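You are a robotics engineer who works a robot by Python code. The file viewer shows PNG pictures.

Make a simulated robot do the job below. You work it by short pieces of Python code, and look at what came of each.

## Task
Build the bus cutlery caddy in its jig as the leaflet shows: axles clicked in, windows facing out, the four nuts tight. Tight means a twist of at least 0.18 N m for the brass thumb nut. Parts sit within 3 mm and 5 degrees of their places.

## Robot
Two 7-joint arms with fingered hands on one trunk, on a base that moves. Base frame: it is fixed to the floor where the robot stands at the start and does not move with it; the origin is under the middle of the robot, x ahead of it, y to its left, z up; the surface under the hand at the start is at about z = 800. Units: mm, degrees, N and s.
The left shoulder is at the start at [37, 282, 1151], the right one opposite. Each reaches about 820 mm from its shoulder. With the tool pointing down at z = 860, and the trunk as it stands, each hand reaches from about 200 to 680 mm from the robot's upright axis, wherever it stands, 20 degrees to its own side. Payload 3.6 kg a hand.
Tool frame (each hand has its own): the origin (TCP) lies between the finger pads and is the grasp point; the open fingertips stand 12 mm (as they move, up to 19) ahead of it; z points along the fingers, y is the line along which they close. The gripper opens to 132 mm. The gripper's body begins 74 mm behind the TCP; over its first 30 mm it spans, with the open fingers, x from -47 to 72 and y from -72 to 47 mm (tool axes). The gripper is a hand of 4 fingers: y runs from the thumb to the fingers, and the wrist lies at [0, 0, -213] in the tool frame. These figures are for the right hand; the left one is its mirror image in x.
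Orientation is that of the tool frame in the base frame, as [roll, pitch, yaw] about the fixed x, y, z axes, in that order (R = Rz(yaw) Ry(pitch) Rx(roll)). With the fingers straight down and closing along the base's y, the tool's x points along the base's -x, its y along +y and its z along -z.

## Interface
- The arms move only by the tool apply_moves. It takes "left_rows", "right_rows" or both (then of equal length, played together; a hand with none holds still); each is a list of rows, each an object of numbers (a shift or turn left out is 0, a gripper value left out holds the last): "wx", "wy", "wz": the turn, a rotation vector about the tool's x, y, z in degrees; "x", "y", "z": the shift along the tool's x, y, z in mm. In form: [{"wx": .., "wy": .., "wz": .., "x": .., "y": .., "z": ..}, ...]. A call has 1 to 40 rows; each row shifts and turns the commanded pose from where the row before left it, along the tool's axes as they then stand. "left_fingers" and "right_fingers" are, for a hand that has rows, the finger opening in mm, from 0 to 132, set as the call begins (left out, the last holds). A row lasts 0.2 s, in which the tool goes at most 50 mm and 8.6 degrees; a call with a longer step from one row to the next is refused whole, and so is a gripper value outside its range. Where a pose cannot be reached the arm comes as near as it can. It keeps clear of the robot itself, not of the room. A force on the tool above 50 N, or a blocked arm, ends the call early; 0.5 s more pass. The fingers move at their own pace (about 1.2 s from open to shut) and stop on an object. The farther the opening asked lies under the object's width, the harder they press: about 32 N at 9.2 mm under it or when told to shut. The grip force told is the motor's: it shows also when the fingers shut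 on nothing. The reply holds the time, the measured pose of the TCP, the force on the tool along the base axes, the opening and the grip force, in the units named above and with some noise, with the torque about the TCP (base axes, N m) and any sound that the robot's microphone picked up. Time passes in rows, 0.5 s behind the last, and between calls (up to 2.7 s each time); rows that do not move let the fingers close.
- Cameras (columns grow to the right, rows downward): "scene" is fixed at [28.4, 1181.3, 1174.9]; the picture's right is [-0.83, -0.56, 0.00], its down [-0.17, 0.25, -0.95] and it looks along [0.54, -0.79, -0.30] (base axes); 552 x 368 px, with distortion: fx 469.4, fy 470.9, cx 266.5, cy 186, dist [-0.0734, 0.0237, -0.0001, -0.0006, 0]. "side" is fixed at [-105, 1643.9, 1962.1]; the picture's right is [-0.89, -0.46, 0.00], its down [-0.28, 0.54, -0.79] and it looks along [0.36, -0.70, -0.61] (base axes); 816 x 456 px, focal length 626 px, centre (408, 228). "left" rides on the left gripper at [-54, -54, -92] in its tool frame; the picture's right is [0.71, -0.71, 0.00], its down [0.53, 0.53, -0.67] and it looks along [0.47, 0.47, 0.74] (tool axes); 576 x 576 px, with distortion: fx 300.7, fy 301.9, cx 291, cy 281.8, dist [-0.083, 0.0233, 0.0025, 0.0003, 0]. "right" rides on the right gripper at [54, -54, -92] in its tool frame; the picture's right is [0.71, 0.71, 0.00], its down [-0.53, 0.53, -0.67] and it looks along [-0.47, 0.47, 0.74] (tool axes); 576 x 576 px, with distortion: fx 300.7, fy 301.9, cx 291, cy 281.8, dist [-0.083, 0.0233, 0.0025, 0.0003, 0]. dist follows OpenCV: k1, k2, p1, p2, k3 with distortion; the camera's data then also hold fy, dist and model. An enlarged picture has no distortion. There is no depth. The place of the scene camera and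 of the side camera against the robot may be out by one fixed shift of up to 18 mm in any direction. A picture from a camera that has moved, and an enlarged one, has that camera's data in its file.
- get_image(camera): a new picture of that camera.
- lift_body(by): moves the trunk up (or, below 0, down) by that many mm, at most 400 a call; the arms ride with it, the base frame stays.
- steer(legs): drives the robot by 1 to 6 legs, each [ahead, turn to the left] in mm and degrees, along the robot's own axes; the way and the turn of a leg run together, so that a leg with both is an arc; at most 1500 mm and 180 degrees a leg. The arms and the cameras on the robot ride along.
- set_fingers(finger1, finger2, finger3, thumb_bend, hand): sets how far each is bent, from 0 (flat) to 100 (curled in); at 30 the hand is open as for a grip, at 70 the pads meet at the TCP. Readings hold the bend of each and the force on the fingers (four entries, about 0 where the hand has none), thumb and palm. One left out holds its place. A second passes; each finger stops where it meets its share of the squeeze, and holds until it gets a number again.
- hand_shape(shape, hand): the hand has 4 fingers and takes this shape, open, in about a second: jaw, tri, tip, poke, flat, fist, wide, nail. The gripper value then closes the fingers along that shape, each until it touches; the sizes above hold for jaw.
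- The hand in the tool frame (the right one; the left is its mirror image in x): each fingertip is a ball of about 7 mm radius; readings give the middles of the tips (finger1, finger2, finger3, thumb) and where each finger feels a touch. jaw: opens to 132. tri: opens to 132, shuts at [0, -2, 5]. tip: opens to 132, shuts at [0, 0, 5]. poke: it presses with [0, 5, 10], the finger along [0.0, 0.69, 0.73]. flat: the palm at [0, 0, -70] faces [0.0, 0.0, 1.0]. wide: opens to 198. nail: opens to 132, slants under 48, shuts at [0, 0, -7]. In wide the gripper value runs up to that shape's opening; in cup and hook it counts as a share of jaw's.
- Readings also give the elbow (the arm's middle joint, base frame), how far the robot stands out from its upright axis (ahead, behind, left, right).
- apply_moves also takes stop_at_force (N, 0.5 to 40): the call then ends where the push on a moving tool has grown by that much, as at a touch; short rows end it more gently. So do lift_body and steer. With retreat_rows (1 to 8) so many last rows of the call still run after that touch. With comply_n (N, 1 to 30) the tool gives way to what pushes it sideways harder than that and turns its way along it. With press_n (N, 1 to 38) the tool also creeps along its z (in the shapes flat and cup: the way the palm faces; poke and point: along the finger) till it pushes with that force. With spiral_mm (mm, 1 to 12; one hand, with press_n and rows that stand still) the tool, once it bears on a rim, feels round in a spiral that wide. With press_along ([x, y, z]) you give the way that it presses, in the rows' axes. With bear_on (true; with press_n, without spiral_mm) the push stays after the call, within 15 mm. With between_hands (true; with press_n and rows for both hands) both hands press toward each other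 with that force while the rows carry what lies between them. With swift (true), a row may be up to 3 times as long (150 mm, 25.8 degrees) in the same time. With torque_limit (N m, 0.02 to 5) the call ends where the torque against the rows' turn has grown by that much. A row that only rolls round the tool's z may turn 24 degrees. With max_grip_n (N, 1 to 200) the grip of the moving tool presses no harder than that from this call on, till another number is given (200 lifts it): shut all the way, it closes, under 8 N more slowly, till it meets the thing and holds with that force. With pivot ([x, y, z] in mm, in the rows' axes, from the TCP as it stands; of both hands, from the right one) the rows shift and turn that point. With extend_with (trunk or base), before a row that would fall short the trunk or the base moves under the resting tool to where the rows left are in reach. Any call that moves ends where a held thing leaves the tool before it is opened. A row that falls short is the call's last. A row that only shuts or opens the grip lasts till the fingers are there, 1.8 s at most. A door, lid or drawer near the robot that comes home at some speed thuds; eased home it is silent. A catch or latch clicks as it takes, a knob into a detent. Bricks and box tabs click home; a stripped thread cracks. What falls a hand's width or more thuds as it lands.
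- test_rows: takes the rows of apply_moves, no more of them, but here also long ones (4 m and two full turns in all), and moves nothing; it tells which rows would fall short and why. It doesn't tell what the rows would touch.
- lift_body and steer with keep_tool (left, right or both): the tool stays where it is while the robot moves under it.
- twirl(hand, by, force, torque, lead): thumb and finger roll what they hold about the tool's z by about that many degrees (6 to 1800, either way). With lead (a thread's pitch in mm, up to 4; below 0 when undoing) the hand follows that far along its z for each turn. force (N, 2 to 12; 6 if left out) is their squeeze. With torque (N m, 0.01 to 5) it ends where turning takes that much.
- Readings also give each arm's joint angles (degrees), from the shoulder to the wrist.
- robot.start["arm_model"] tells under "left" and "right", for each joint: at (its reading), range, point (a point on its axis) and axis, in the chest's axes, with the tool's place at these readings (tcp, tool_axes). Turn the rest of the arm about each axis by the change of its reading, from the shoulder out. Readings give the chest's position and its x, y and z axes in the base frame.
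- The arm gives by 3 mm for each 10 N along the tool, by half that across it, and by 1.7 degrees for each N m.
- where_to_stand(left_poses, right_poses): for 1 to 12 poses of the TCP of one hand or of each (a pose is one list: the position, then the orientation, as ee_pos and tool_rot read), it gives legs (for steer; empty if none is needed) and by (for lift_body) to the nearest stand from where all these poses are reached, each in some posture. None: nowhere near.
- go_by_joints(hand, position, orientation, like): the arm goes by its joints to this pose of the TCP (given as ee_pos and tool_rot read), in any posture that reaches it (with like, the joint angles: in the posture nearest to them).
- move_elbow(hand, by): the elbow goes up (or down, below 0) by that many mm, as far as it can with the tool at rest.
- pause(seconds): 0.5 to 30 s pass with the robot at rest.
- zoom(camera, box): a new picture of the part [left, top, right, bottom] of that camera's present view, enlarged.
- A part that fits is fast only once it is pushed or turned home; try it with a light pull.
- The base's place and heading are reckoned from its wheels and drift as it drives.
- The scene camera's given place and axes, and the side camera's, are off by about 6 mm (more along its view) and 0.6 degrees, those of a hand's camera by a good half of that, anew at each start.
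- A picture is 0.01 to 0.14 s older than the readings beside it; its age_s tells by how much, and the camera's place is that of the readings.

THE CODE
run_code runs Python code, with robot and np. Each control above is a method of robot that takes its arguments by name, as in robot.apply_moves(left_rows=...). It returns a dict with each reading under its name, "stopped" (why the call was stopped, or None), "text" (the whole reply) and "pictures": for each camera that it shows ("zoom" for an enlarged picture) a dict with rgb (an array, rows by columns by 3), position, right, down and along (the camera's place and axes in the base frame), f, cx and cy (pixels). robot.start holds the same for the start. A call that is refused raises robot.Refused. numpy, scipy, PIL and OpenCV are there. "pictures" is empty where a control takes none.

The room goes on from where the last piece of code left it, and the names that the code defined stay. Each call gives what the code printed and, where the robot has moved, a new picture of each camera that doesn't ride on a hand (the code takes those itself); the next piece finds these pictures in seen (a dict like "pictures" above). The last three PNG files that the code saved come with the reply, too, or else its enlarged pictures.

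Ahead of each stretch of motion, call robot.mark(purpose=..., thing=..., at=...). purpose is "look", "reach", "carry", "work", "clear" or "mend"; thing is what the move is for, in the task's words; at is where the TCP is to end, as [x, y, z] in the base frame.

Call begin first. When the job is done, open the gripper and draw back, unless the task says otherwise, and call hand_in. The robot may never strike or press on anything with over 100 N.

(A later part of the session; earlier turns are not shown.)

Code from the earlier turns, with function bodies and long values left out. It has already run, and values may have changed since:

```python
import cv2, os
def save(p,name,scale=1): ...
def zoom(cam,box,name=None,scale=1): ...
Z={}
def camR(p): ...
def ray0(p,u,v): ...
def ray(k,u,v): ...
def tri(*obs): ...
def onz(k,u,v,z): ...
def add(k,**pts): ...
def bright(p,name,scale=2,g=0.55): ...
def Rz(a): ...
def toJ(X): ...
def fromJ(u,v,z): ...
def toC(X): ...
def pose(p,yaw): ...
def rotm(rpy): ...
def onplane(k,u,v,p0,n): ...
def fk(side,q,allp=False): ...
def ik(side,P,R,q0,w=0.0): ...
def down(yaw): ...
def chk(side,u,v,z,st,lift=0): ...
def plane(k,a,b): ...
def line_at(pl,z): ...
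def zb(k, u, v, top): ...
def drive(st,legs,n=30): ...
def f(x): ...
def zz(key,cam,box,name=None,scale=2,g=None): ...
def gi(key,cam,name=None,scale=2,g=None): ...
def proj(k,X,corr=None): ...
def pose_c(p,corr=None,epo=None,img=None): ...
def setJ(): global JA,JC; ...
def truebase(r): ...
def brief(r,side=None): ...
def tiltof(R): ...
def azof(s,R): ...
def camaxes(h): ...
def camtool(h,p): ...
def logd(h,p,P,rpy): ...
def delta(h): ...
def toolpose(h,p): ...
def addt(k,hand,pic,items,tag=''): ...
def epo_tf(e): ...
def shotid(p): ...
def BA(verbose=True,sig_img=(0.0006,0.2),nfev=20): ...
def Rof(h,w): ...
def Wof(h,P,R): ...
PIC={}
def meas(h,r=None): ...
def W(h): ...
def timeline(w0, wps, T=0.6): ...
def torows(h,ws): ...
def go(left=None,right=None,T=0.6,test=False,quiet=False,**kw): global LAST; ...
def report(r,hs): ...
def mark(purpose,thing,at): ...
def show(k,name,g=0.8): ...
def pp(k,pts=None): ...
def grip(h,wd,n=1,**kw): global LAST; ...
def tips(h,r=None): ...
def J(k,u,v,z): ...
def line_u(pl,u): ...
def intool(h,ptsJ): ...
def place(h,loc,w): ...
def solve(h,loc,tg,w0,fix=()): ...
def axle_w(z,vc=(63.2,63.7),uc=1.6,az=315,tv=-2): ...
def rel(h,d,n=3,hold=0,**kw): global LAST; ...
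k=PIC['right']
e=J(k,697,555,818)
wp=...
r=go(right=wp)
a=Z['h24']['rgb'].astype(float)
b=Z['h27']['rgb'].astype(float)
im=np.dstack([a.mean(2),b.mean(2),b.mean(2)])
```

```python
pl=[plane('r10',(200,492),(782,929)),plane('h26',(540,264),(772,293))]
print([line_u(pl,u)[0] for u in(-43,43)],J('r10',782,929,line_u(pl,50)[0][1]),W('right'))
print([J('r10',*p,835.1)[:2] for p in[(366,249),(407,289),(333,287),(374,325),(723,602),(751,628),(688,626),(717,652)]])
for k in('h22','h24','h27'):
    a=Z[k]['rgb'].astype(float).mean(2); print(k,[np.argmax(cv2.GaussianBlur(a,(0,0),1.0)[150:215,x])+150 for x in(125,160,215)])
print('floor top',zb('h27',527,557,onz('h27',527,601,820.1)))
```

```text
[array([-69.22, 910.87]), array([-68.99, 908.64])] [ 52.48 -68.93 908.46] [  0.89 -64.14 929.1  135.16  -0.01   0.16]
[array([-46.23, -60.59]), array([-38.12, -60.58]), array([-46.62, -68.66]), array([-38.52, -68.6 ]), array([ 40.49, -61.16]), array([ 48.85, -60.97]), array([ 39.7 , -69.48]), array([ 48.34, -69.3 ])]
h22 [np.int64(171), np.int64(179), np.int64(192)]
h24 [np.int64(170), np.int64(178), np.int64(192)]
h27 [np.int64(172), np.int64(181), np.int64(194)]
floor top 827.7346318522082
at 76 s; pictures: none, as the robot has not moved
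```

```python
rod=intool('right',[(45,-68.99,908.6),(-41,-69.21,910.8)])
def axle_w(z,vc=(-65.2,-64.6),uc=1.0,az=135,tv=0): return solve('right',rod,[(uc+43,vc[0],z),(uc-43,vc[1],z)],[1,-60,z+19,az,0,tv],fix=(5,))
w1=axle_w(895); w2=axle_w(842); print(w1,w2)
r=go(right=[(w1,60),(w2,50)],T=0.4,stop_at_force=5,right_fingers=110); tips('right')
zz('r11','right',[150,110,410,370],'z1.png',2,0.7); zz('h28','scene',[300,160,392,235],'z2.png',2,0.6);
```

```text
[ -0.56 -59.99 914.38 134.61  -1.47   0.  ] [ -0.56 -59.99 861.38 134.61  -1.47   0.  ]
t 79.2 stopped None
right W[ -0.77 -58.94 860.37 134.2   -1.37  -0.32] err[-0.21  1.05 -1.01 -0.41  0.1  -0.32] F[ 0.31 -0.18 -0.1 ] M[ 0.02 -0.03  0.05] w 115.9 g 20.7 q[ 70  48 -81 140  70 -86 120]
right joints allow a turn about the tool's z of: [60.0, -360.0]
tips [[78.4, 0.5, 2.8], [-0.2, 63.2, 6.1], [-74.7, 0.4, 4.5], [1.2, -63.8, 6.1]] forces [0.0, 19.3, 0.0, 0.0, 19.3, 0.0] bend [24.0, 36.0, 28.0, 35.0] {'right_touch': [None, [-0.2, 60.4, 5.7], None, [0.0, -60.3, 4.6]]}
at 79 s; pictures: scene, side, z1.png, z2.png
```

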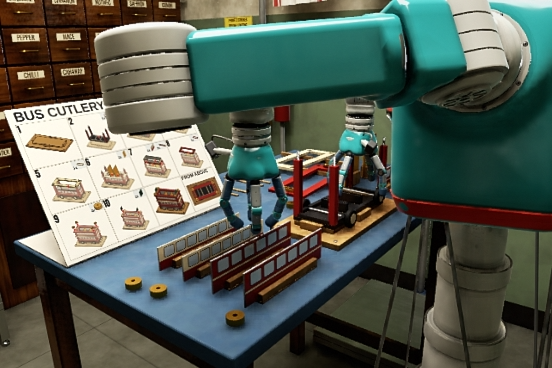

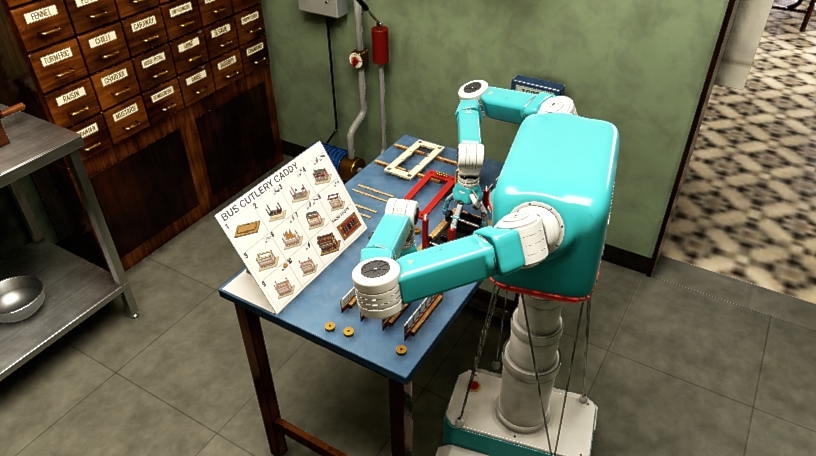

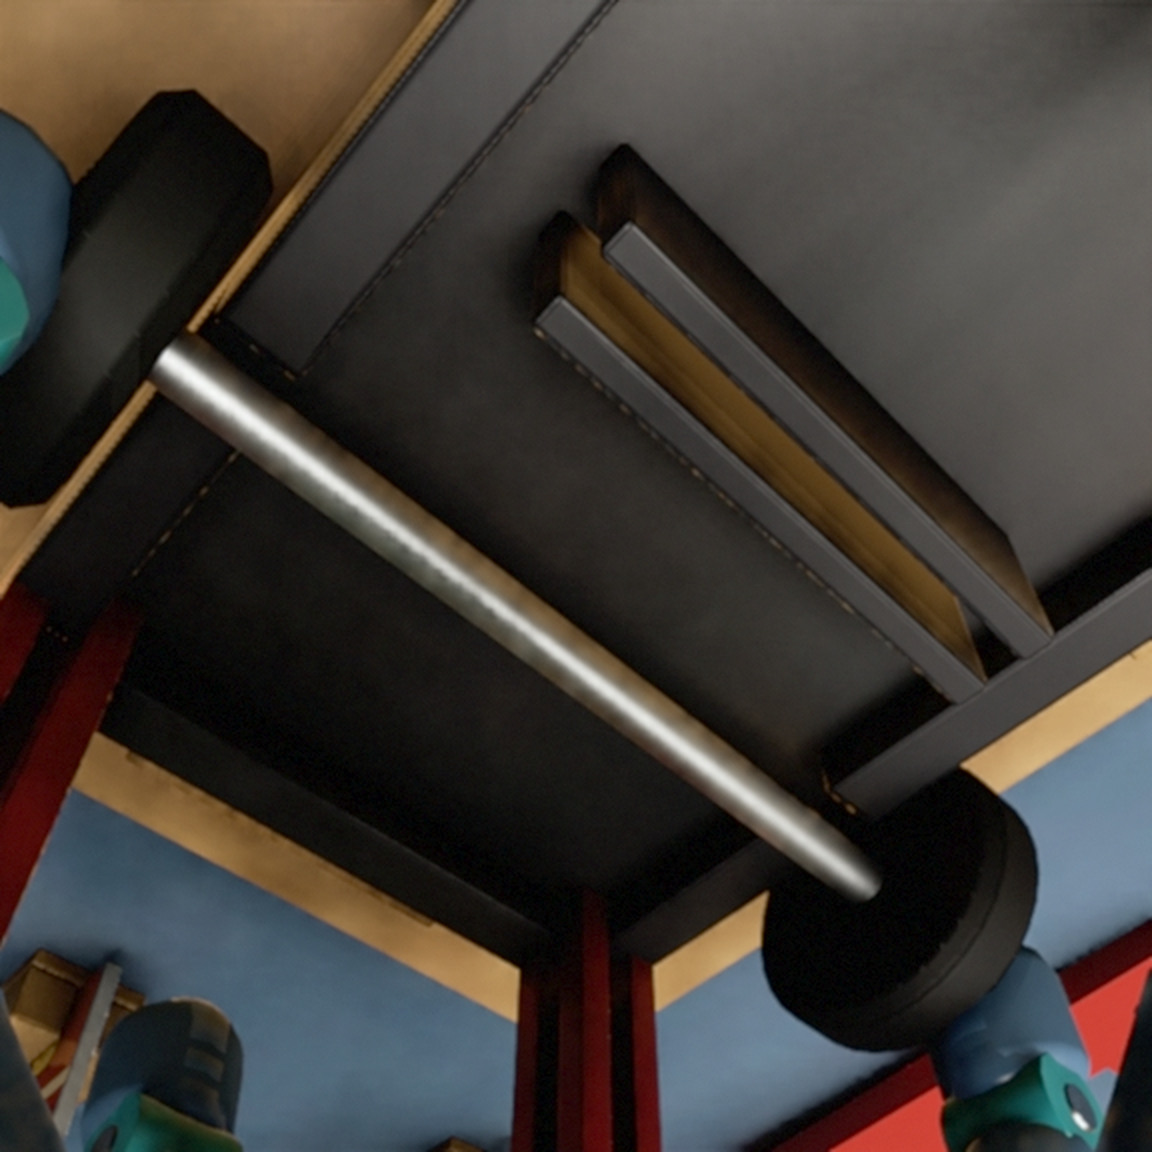

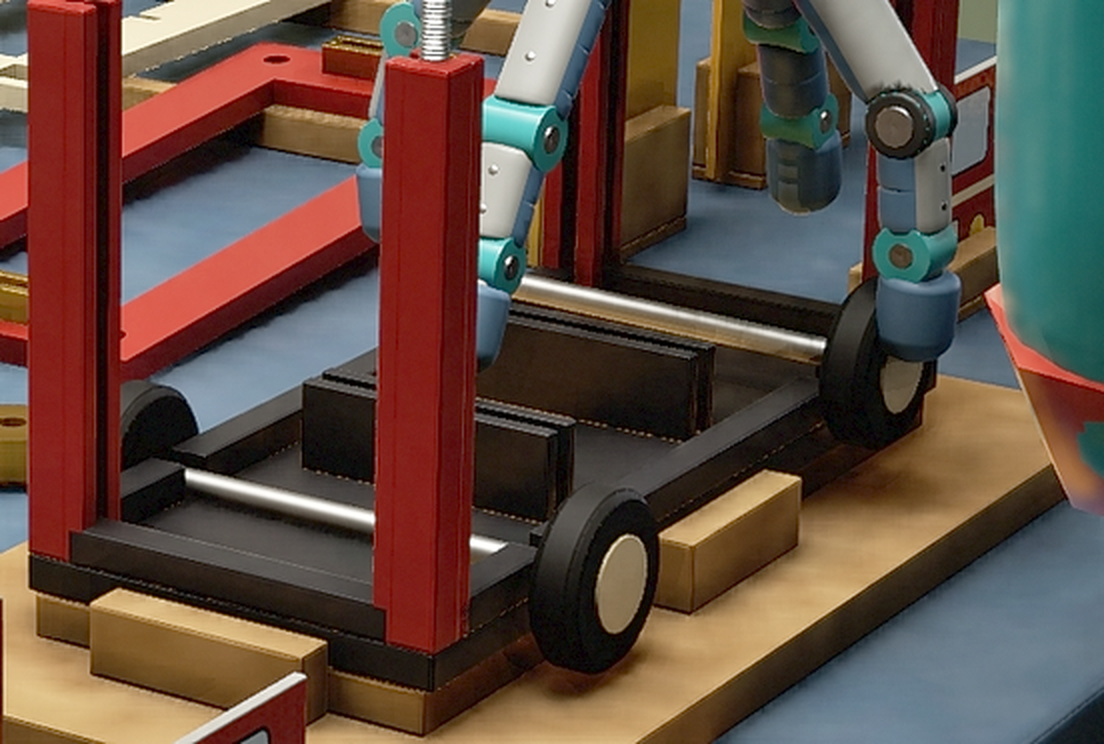

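```python
pl=[plane('r11',(172,356),(868,886)),plane('h28',(527,287),(822,349))]
a,b=[line_u(pl,u)[0] for u in(-42,44)]; e=J('r11',868,886,line_u(pl,50)[0][1]); n1=J('r11',299,376,835.1); n2=J('r11',833,790,835.1)
print(a,b,e,n1,n2,place('right',rod,W('right')))
```

```text
[-62.09 842.74] [-63.48 843.39] [ 49.54 -63.56 843.44] [-38.53 -59.88 835.1 ] [ 40.58 -60.23 835.1 ] [[ 43.73 -64.35 840.88]
 [-42.29 -63.14 841.04]]
at 79 s; pictures: none, as the robot has not moved
```

```python
mark('work','second axle',(-0.8,-59.5,851))
w=W('right'); a=w+[0,-0.6,-2,0.6,0,0]; b=a+[0,0,-11.5,0,0,0]
r=go(right=[(a,8),(b,12)],T=0.3,stop_at_force=13); tips('right'); print(place('right',rod,W('right')))
zz('r12','right',[150,110,410,370],'z1.png',2,0.7); zz('h29','scene',[300,160,392,235],'z2.png',2,0.6);
```

```text
t 81.4 stopped stopped in row 8 (right hand): the force on the tool changed by as much as was asked; the commanded pose now lies on the row's line, as far along as the tool got
right W[ -0.98 -60.29 854.88 134.98  -1.36  -1.45] err[-0.21 -0.76  8.01  0.17  0.   -1.13] F[ 0.85 -2.35  3.7 ] M[0.36 0.02 0.01] w 116.0 g 20.9 q[ 69  48 -82 140  68 -85 118]
right joints allow a turn about the tool's z of: [60.0, -350.0]
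stopped in row 8 (right hand): the force on the tool changed by as much as was asked; the commanded pose now lies on the row's line, as far along as the tool got
tips [[79.8, 0.2, 2.2], [-0.2, 63.2, 6.1], [-74.7, 0.4, 4.5], [1.2, -63.8, 6.1]] forces [5.4, 19.3, 0.0, 0.0, 19.2, 0.1] bend [23.0, 36.0, 28.0, 35.0] {'right_touch': [[85.9, -1.7, 5.9], [0.2, 60.1, 6.0], None, [-0.1, -60.6, 3.0]]}
[[ 43.59 -64.72 835.3 ]
 [-42.44 -64.7  835.46]]
at 81 s; pictures: scene, side, z1.png, z2.png
```

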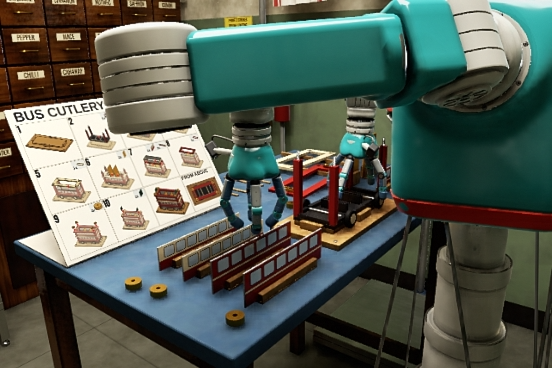

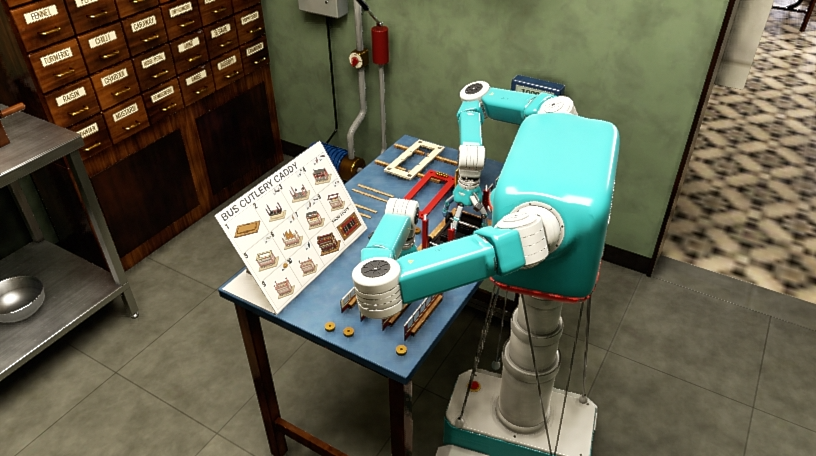

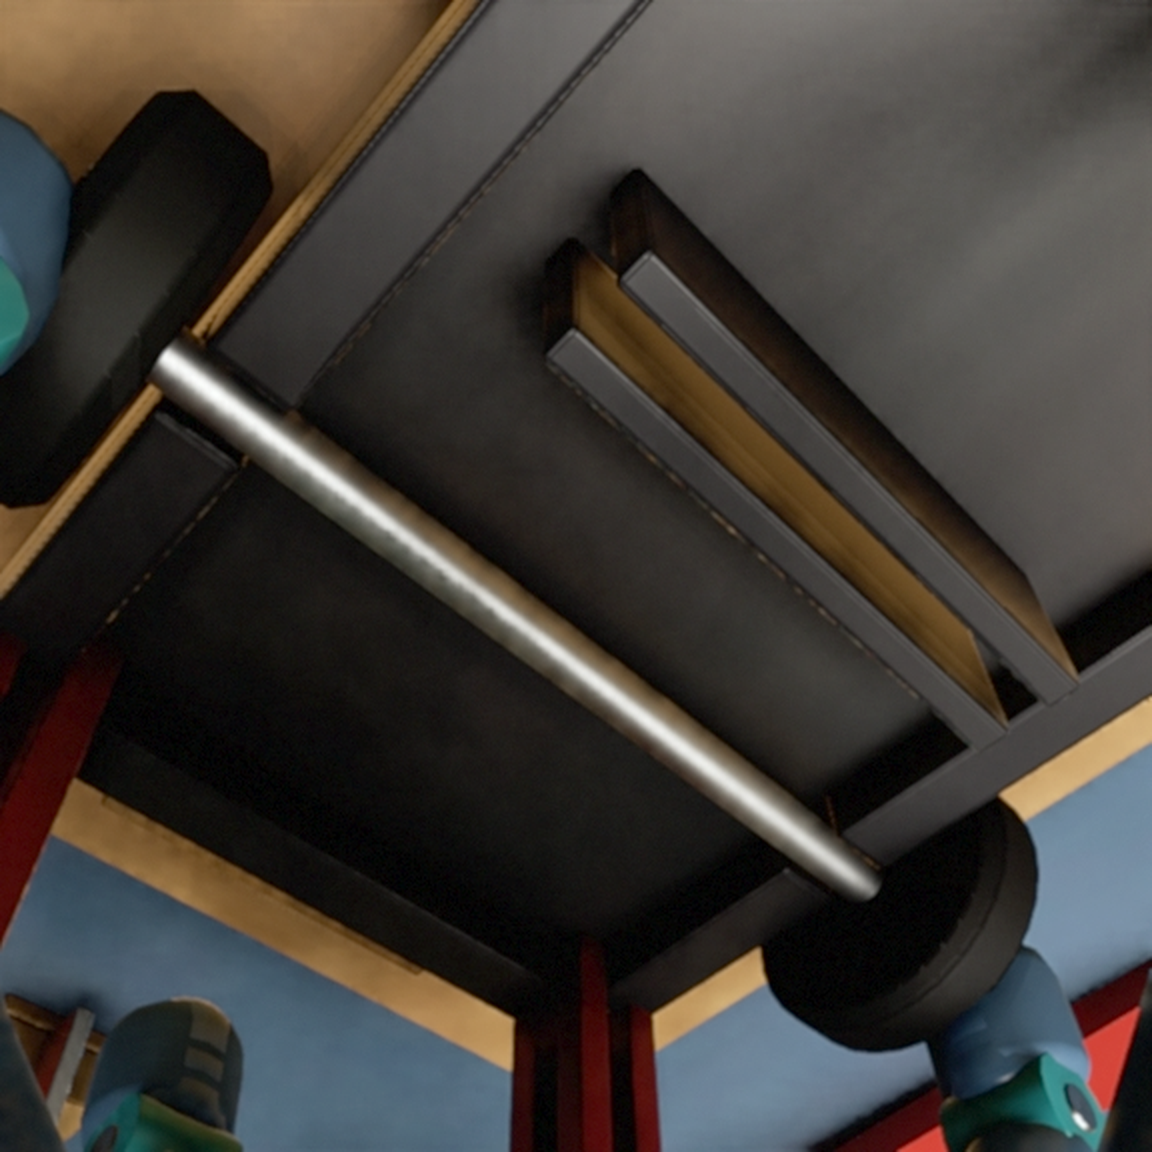

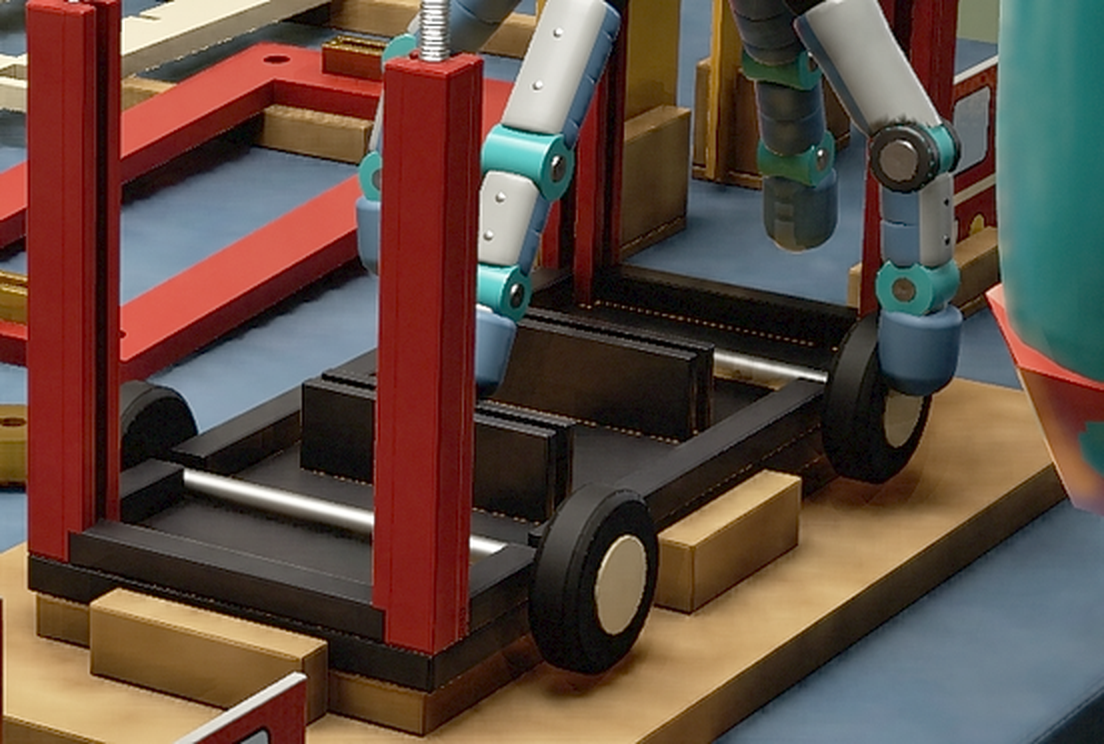

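```python
mark('mend','second axle',(-1,-60,851))
r=robot.set_fingers(finger1=36,hand='right'); LAST=r; report(r,['right']); tips('right'); print(place('right',rod,W('right')))
zz('r13','right',[150,110,410,370],'z1.png',2,0.7);
```

```text
t 82.3 stopped None
right W[ -1.3  -59.69 854.21 134.97  -1.61  -0.9 ] err[-0.53 -0.16  7.34  0.16 -0.25 -0.58] F[-0.29 -0.22  2.5 ] M[ 0.26  0.04 -0.06] w 87.7 g 21.0 q[ 69  48 -82 140  68 -86 119]
tips [[80.5, 0.4, 1.1], [-0.2, 63.2, 6.1], [-74.7, 0.4, 4.5], [1.2, -63.8, 6.1]] forces [3.6, 19.5, 0.0, 0.0, 19.5, 0.1] bend [23.0, 36.0, 28.0, 35.0] {'right_touch': [[86.2, -3.3, 4.5], [-0.4, 60.1, 5.6], None, [0.5, -60.9, 5.1]]}
[[ 43.36 -64.32 834.87]
 [-42.67 -64.27 834.65]]
at 82 s; pictures: scene, side, z1.png
```

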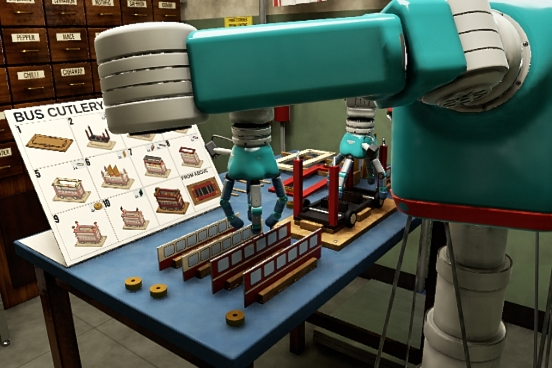

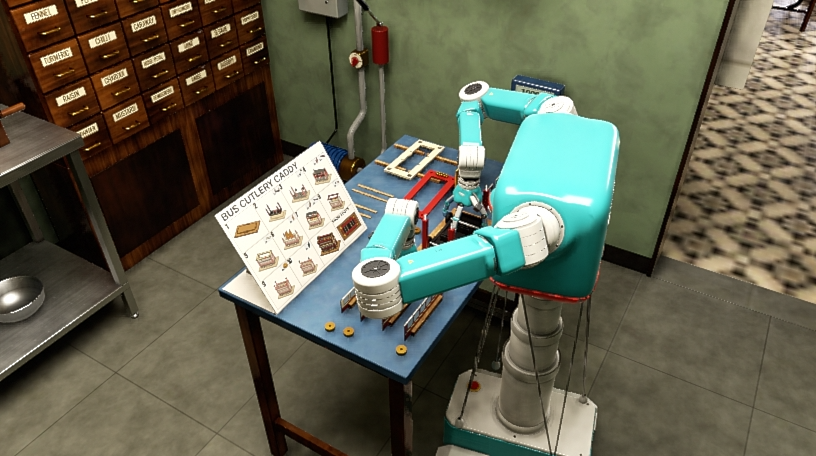

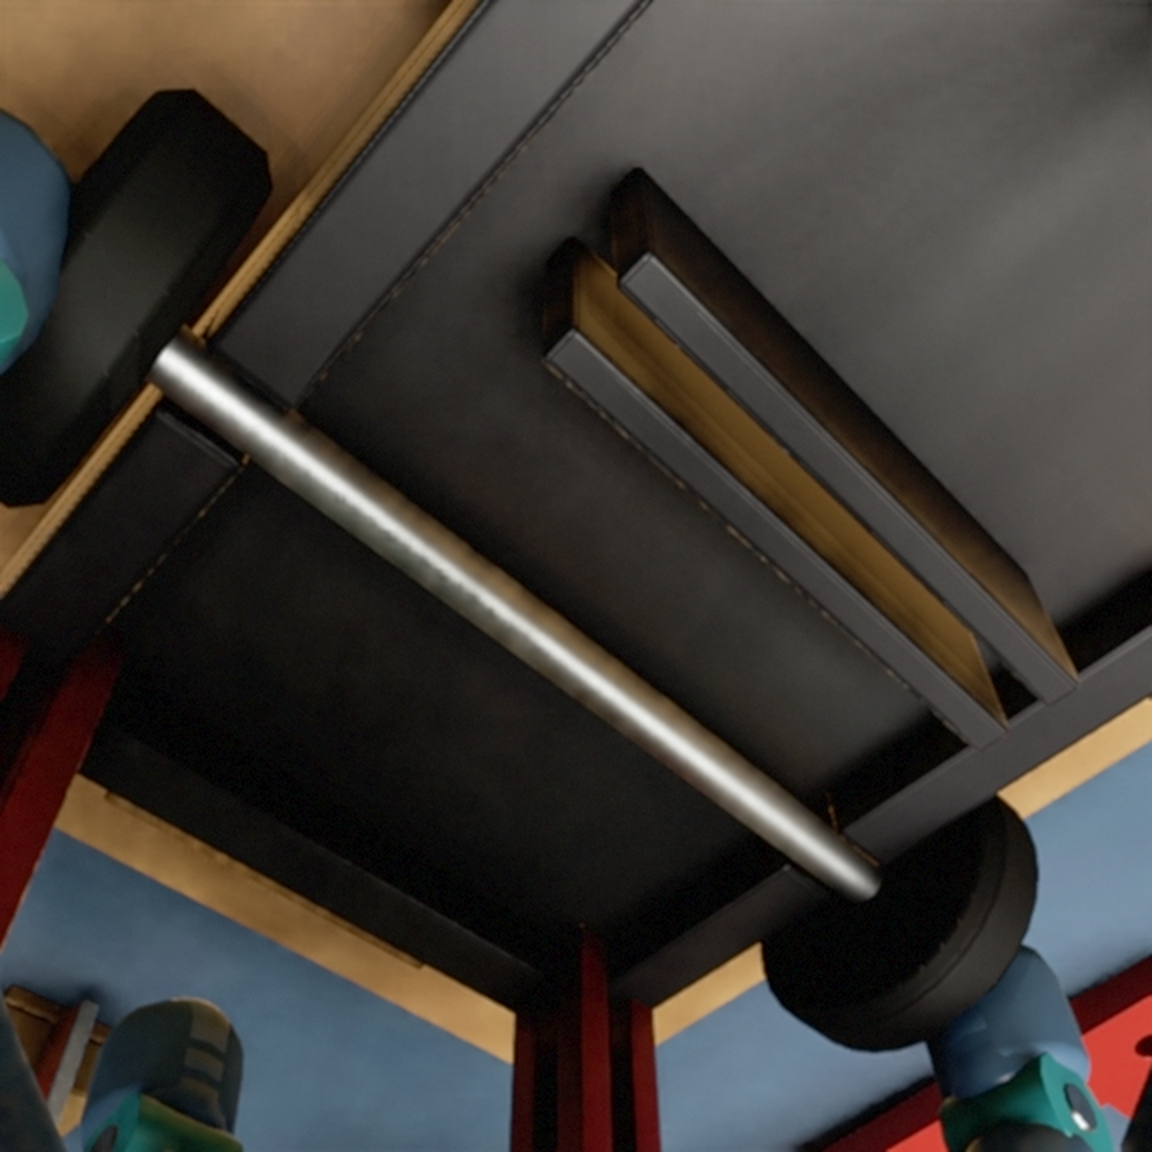

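```python
r=robot.set_fingers(finger1=0,finger3=0,hand='right'); LAST=r; report(r,['right']); tips('right'); print(place('right',rod,W('right')))
zz('r14','right',[150,110,410,370],'z1.png',2,0.7);
```

```text
t 83.2 stopped None
right W[ -1.02 -58.93 853.53 134.85  -1.46  -0.16] err[-0.26  0.6   6.66  0.05 -0.09  0.16] F[ 0.49  0.13 -0.6 ] M[-0.01  0.03  0.02] w 101.5 g 20.1 q[ 69  47 -82 139  69 -86 119]
tips [[95.5, 0.6, -10.4], [-0.2, 63.2, 6.1], [-97.6, 0.2, -11.1], [1.2, -63.8, 6.1]] forces [0.0, 19.5, 0.0, 0.0, 19.3, 0.0] bend [6.0, 36.0, 1.0, 35.0] {'right_touch': [None, [0.4, 60.3, 6.1], None, [0.2, -61.2, 3.1]]}
[[ 43.57 -63.91 834.13]
 [-42.46 -63.67 834.15]]
at 83 s; pictures: scene, side, z1.png
```

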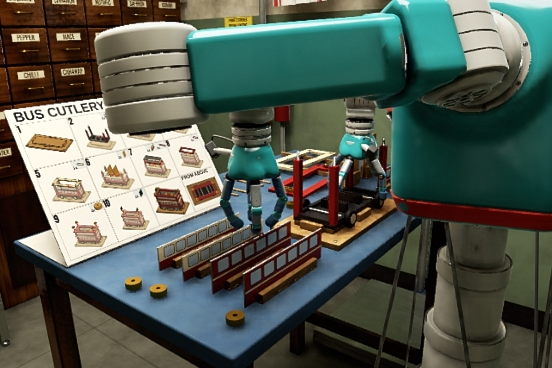

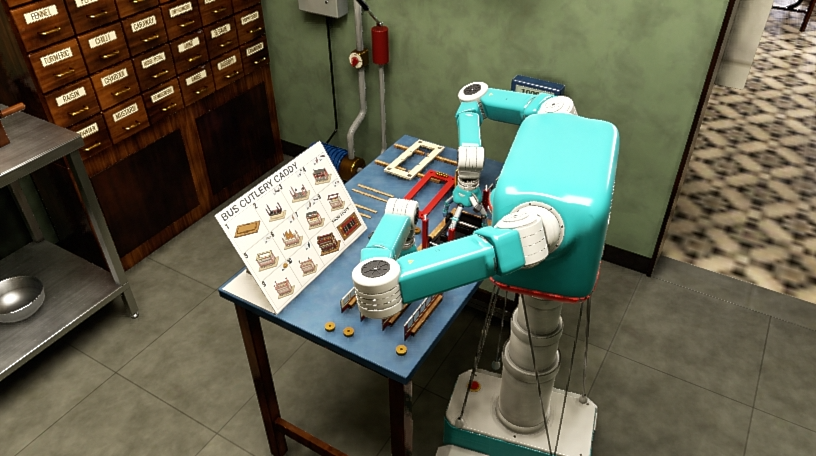

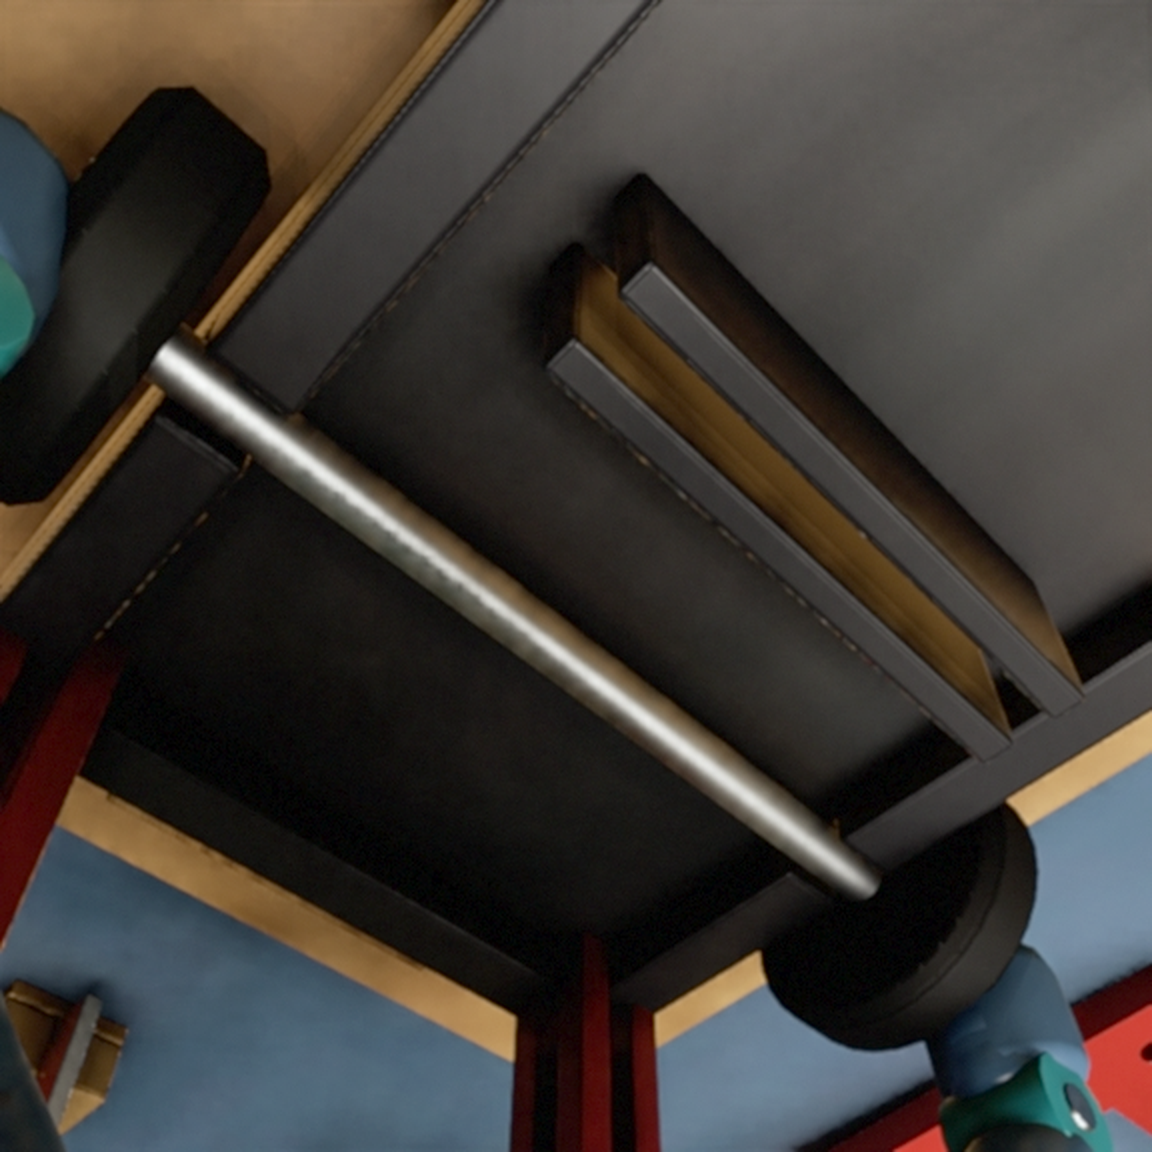

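```python
mark('work','second axle',(-1,-59,851))
r=rel('right',[0.3,-0.3,-7.5,0,0,0],n=6,hold=2,stop_at_force=14); tips('right'); print(place('right',rod,W('right')))
zz('r15','right',[150,110,410,370],'z1.png',2,0.7); zz('h30','scene',[300,160,392,235],'z2.png',2,0.6);
```

```text
t 85.0 stopped None
right W[  0.37 -59.05 849.44 134.96  -1.33  -0.25] err[ 1.09  0.18  3.41  0.11  0.12 -0.1 ] F[ 0.59  0.24 11.3 ] M[ 0.04  0.14 -0.04] w 100.6 g 19.2 q[ 69  47 -82 139  68 -86 118]
right joints allow a turn about the tool's z of: [70.0, -350.0]
heard: snap
tips [[95.1, 0.5, -9.3], [-0.2, 63.2, 6.1], [-97.6, 0.2, -11.1], [1.2, -63.8, 6.1]] forces [0.0, 19.6, 0.0, 0.0, 18.9, 0.0] bend [7.0, 36.0, 1.0, 36.0] {'right_touch': [None, [-0.5, 60.3, 6.1], None, [0.1, -61.0, 2.4]]}
[[ 44.92 -63.91 829.93]
 [-41.1  -63.83 830.14]]
at 85 s; pictures: scene, side, z1.png, z2.png
```

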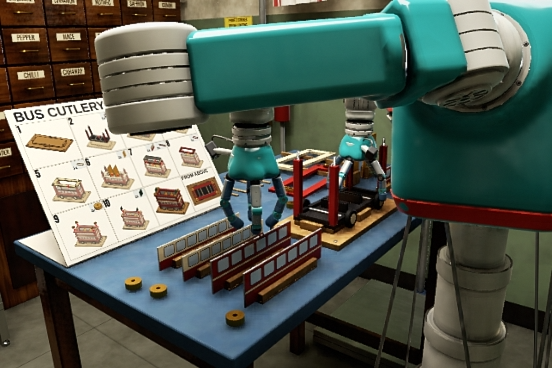

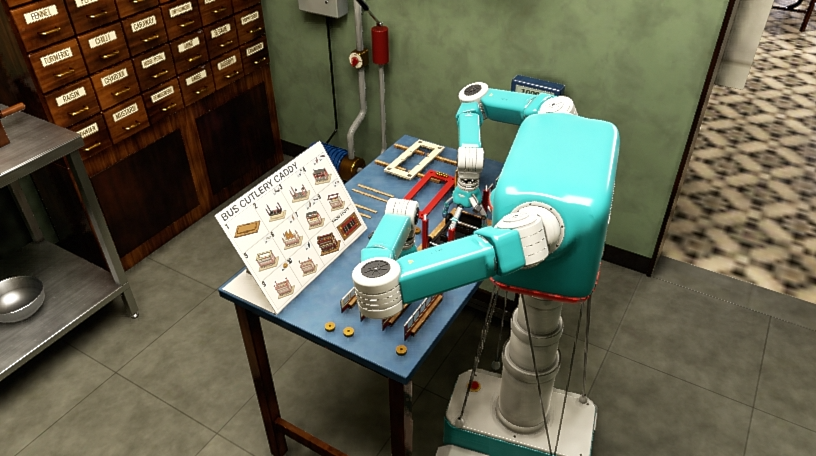

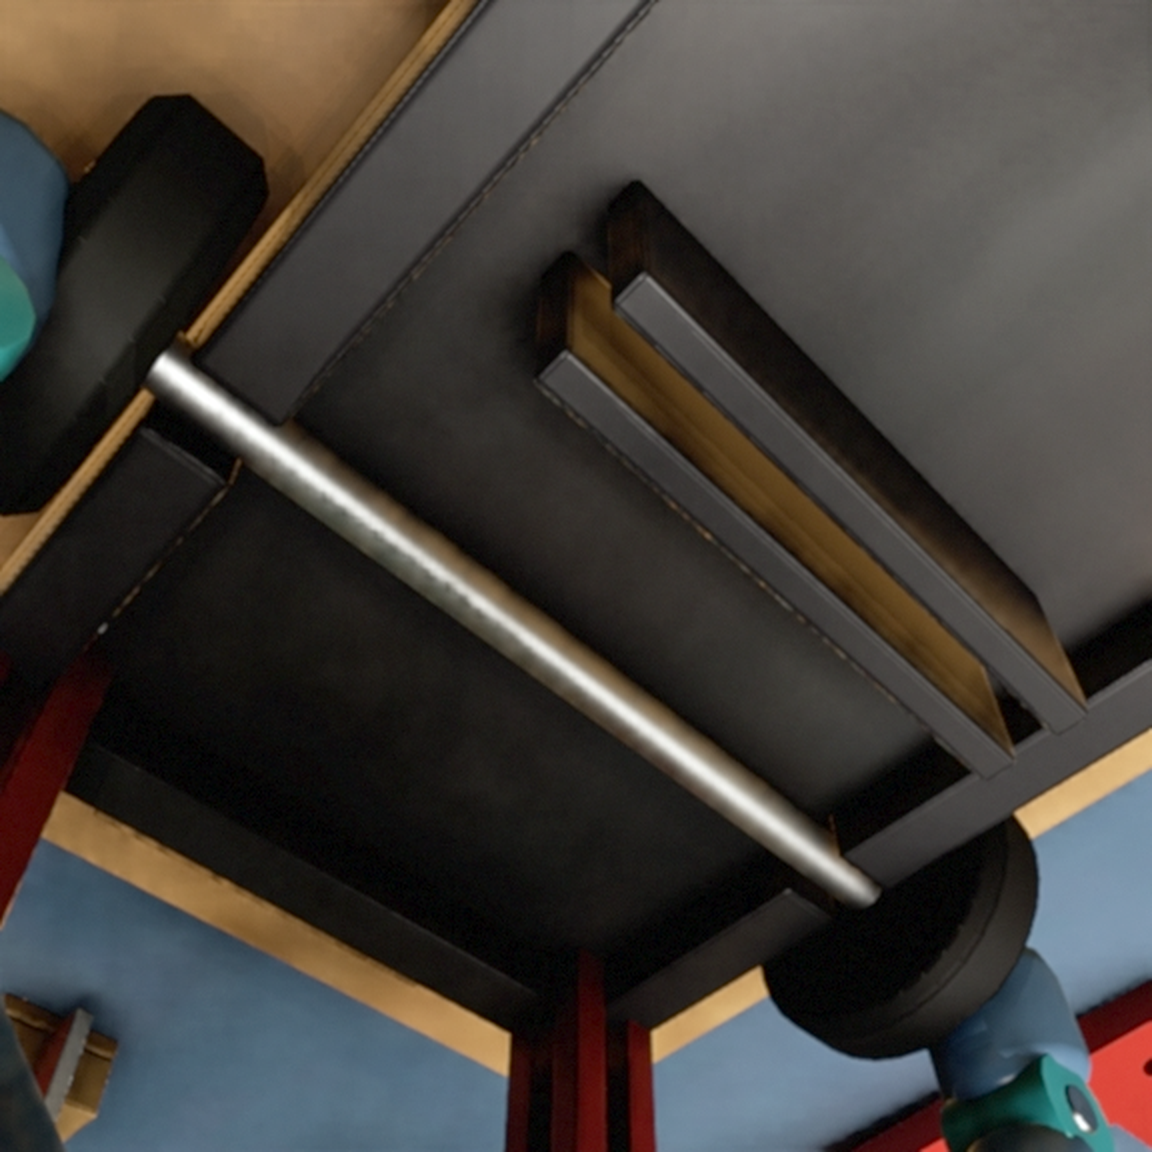

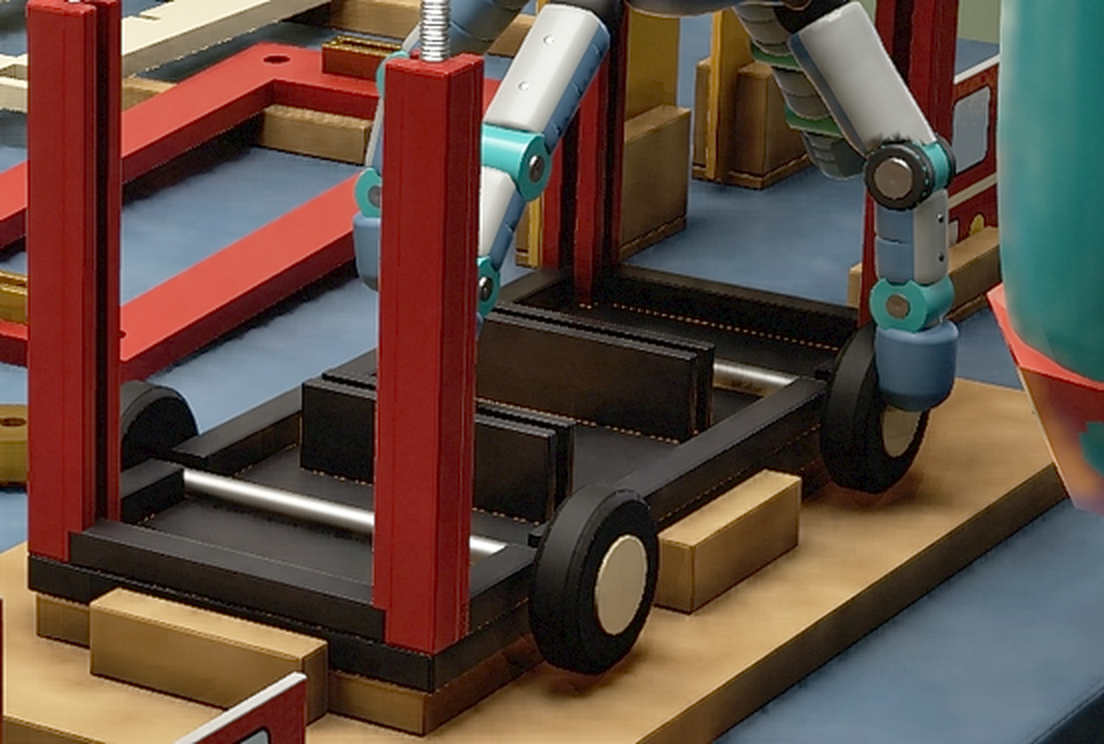

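```python
r=rel('right',[0,0,6.0,0,0,0],n=4,hold=3)
if r['right_contact_force'][2]>-1.6 and 'pop' not in r['text']: r=rel('right',[0,0,1.0,0,0,0],n=2,hold=3)
zz('h31','scene',[300,160,392,235],'z2.png',2,0.6)
at,D=timeline([355.42,-2.13,837.32,314.94,0,-1.2],[((355,-4,860,315,0,-1),60),((345,-55,885,308,0,0),130),((190,-70,995,225),200),((1,-64,1008,135),200),((1,-64,930,135),110)])
th=np.linspace(0,2*np.pi,40); wheel=np.array([[18.6*np.cos(t),y,19.3+18.6*np.sin(t)] for t in th for y in(-61,-51,51,61)])
best=[]
for t in np.linspace(0,D,200):
    w=at(t); X=place('right',wheel,w)
    for su in(41,-40):
        d=np.hypot(np.maximum(np.hypot(X[:,0]-su,X[:,1]+107)-3,0),np.maximum(X[:,2]-963,0)).min(); best.append((d,t,su,w.round()))
print(sorted(best,key=lambda b:b[0])[:2])
```

```text
t 86.5 stopped None
right W[  0.31 -59.46 850.99 134.96  -1.54  -0.08] err[-0.06 -0.41 -4.45 -0.   -0.2   0.18] F[-0.16  0.99  0.1 ] M[ 0.   -0.02  0.01] w 100.6 g 20.1 q[ 69  48 -82 139  68 -86 118]
right joints allow a turn about the tool's z of: [60.0, -350.0]
heard: pop
[(np.float64(1.1245634191984386), np.float64(4.38042097150606), 41, array([  91.,  -67., 1002.,  178.,    0.,    0.])), (np.float64(1.1344748226214278), np.float64(4.4128685342579566), 41, array([  88.,  -67., 1002.,  176.,    0.,    0.]))]
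at 87 s; pictures: scene, side, z2.png
```

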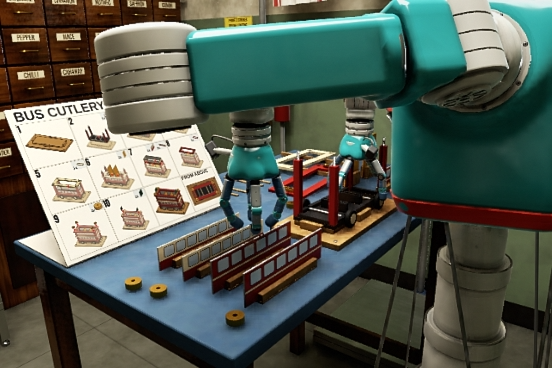

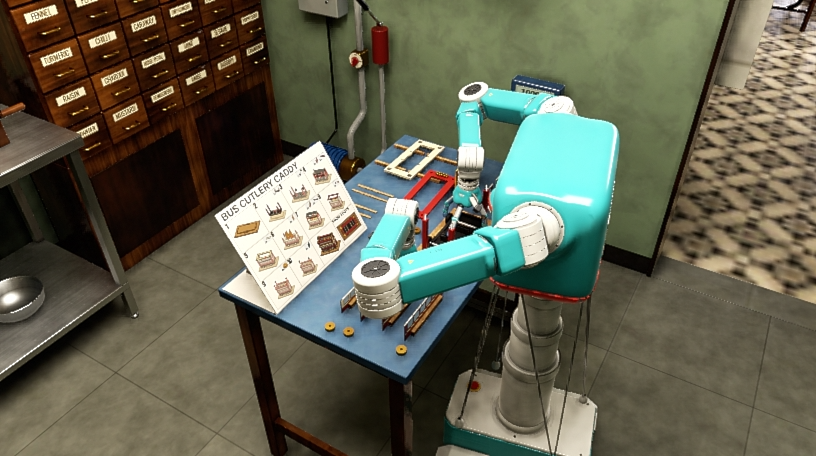

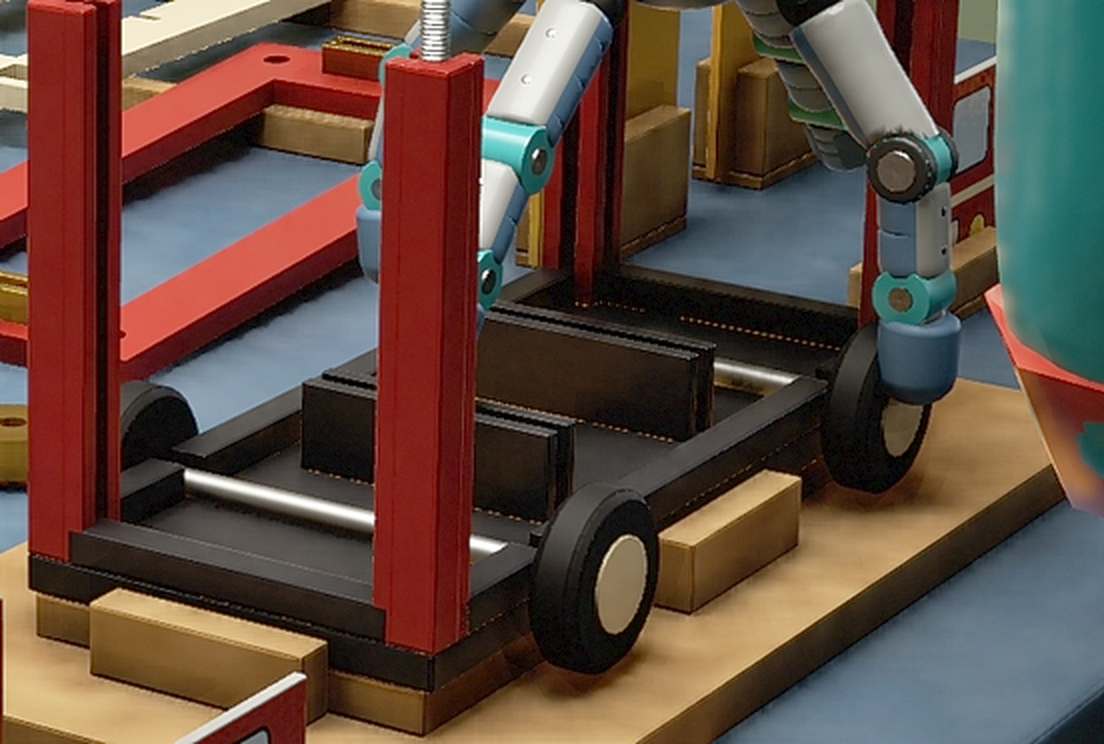

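```python
mark('mend','second axle',(0,-59.3,850))
r=rel('right',[0,0,9,0,0,0],n=4,hold=1); print(place('right',rod,W('right')))
zz('r16','right',[150,110,410,370],'z1.png',2,0.7); zz('h32','scene',[300,160,392,235],'z2.png',2,0.6);
```

```text
t 87.6 stopped None
right W[ -0.69 -59.72 860.35 134.96  -1.5   -0.09] err[-1.   -0.25  0.37  0.    0.03 -0.01] F[ 0.55  0.84 -0.2 ] M[ 0.02 -0.02  0.01] w 100.7 g 19.9 q[ 70  48 -81 140  70 -87 119]
right joints allow a turn about the tool's z of: [60.0, -360.0]
[[ 43.93 -64.63 841.  ]
 [-42.1  -64.55 840.94]]
at 88 s; pictures: scene, side, z1.png, z2.png
```

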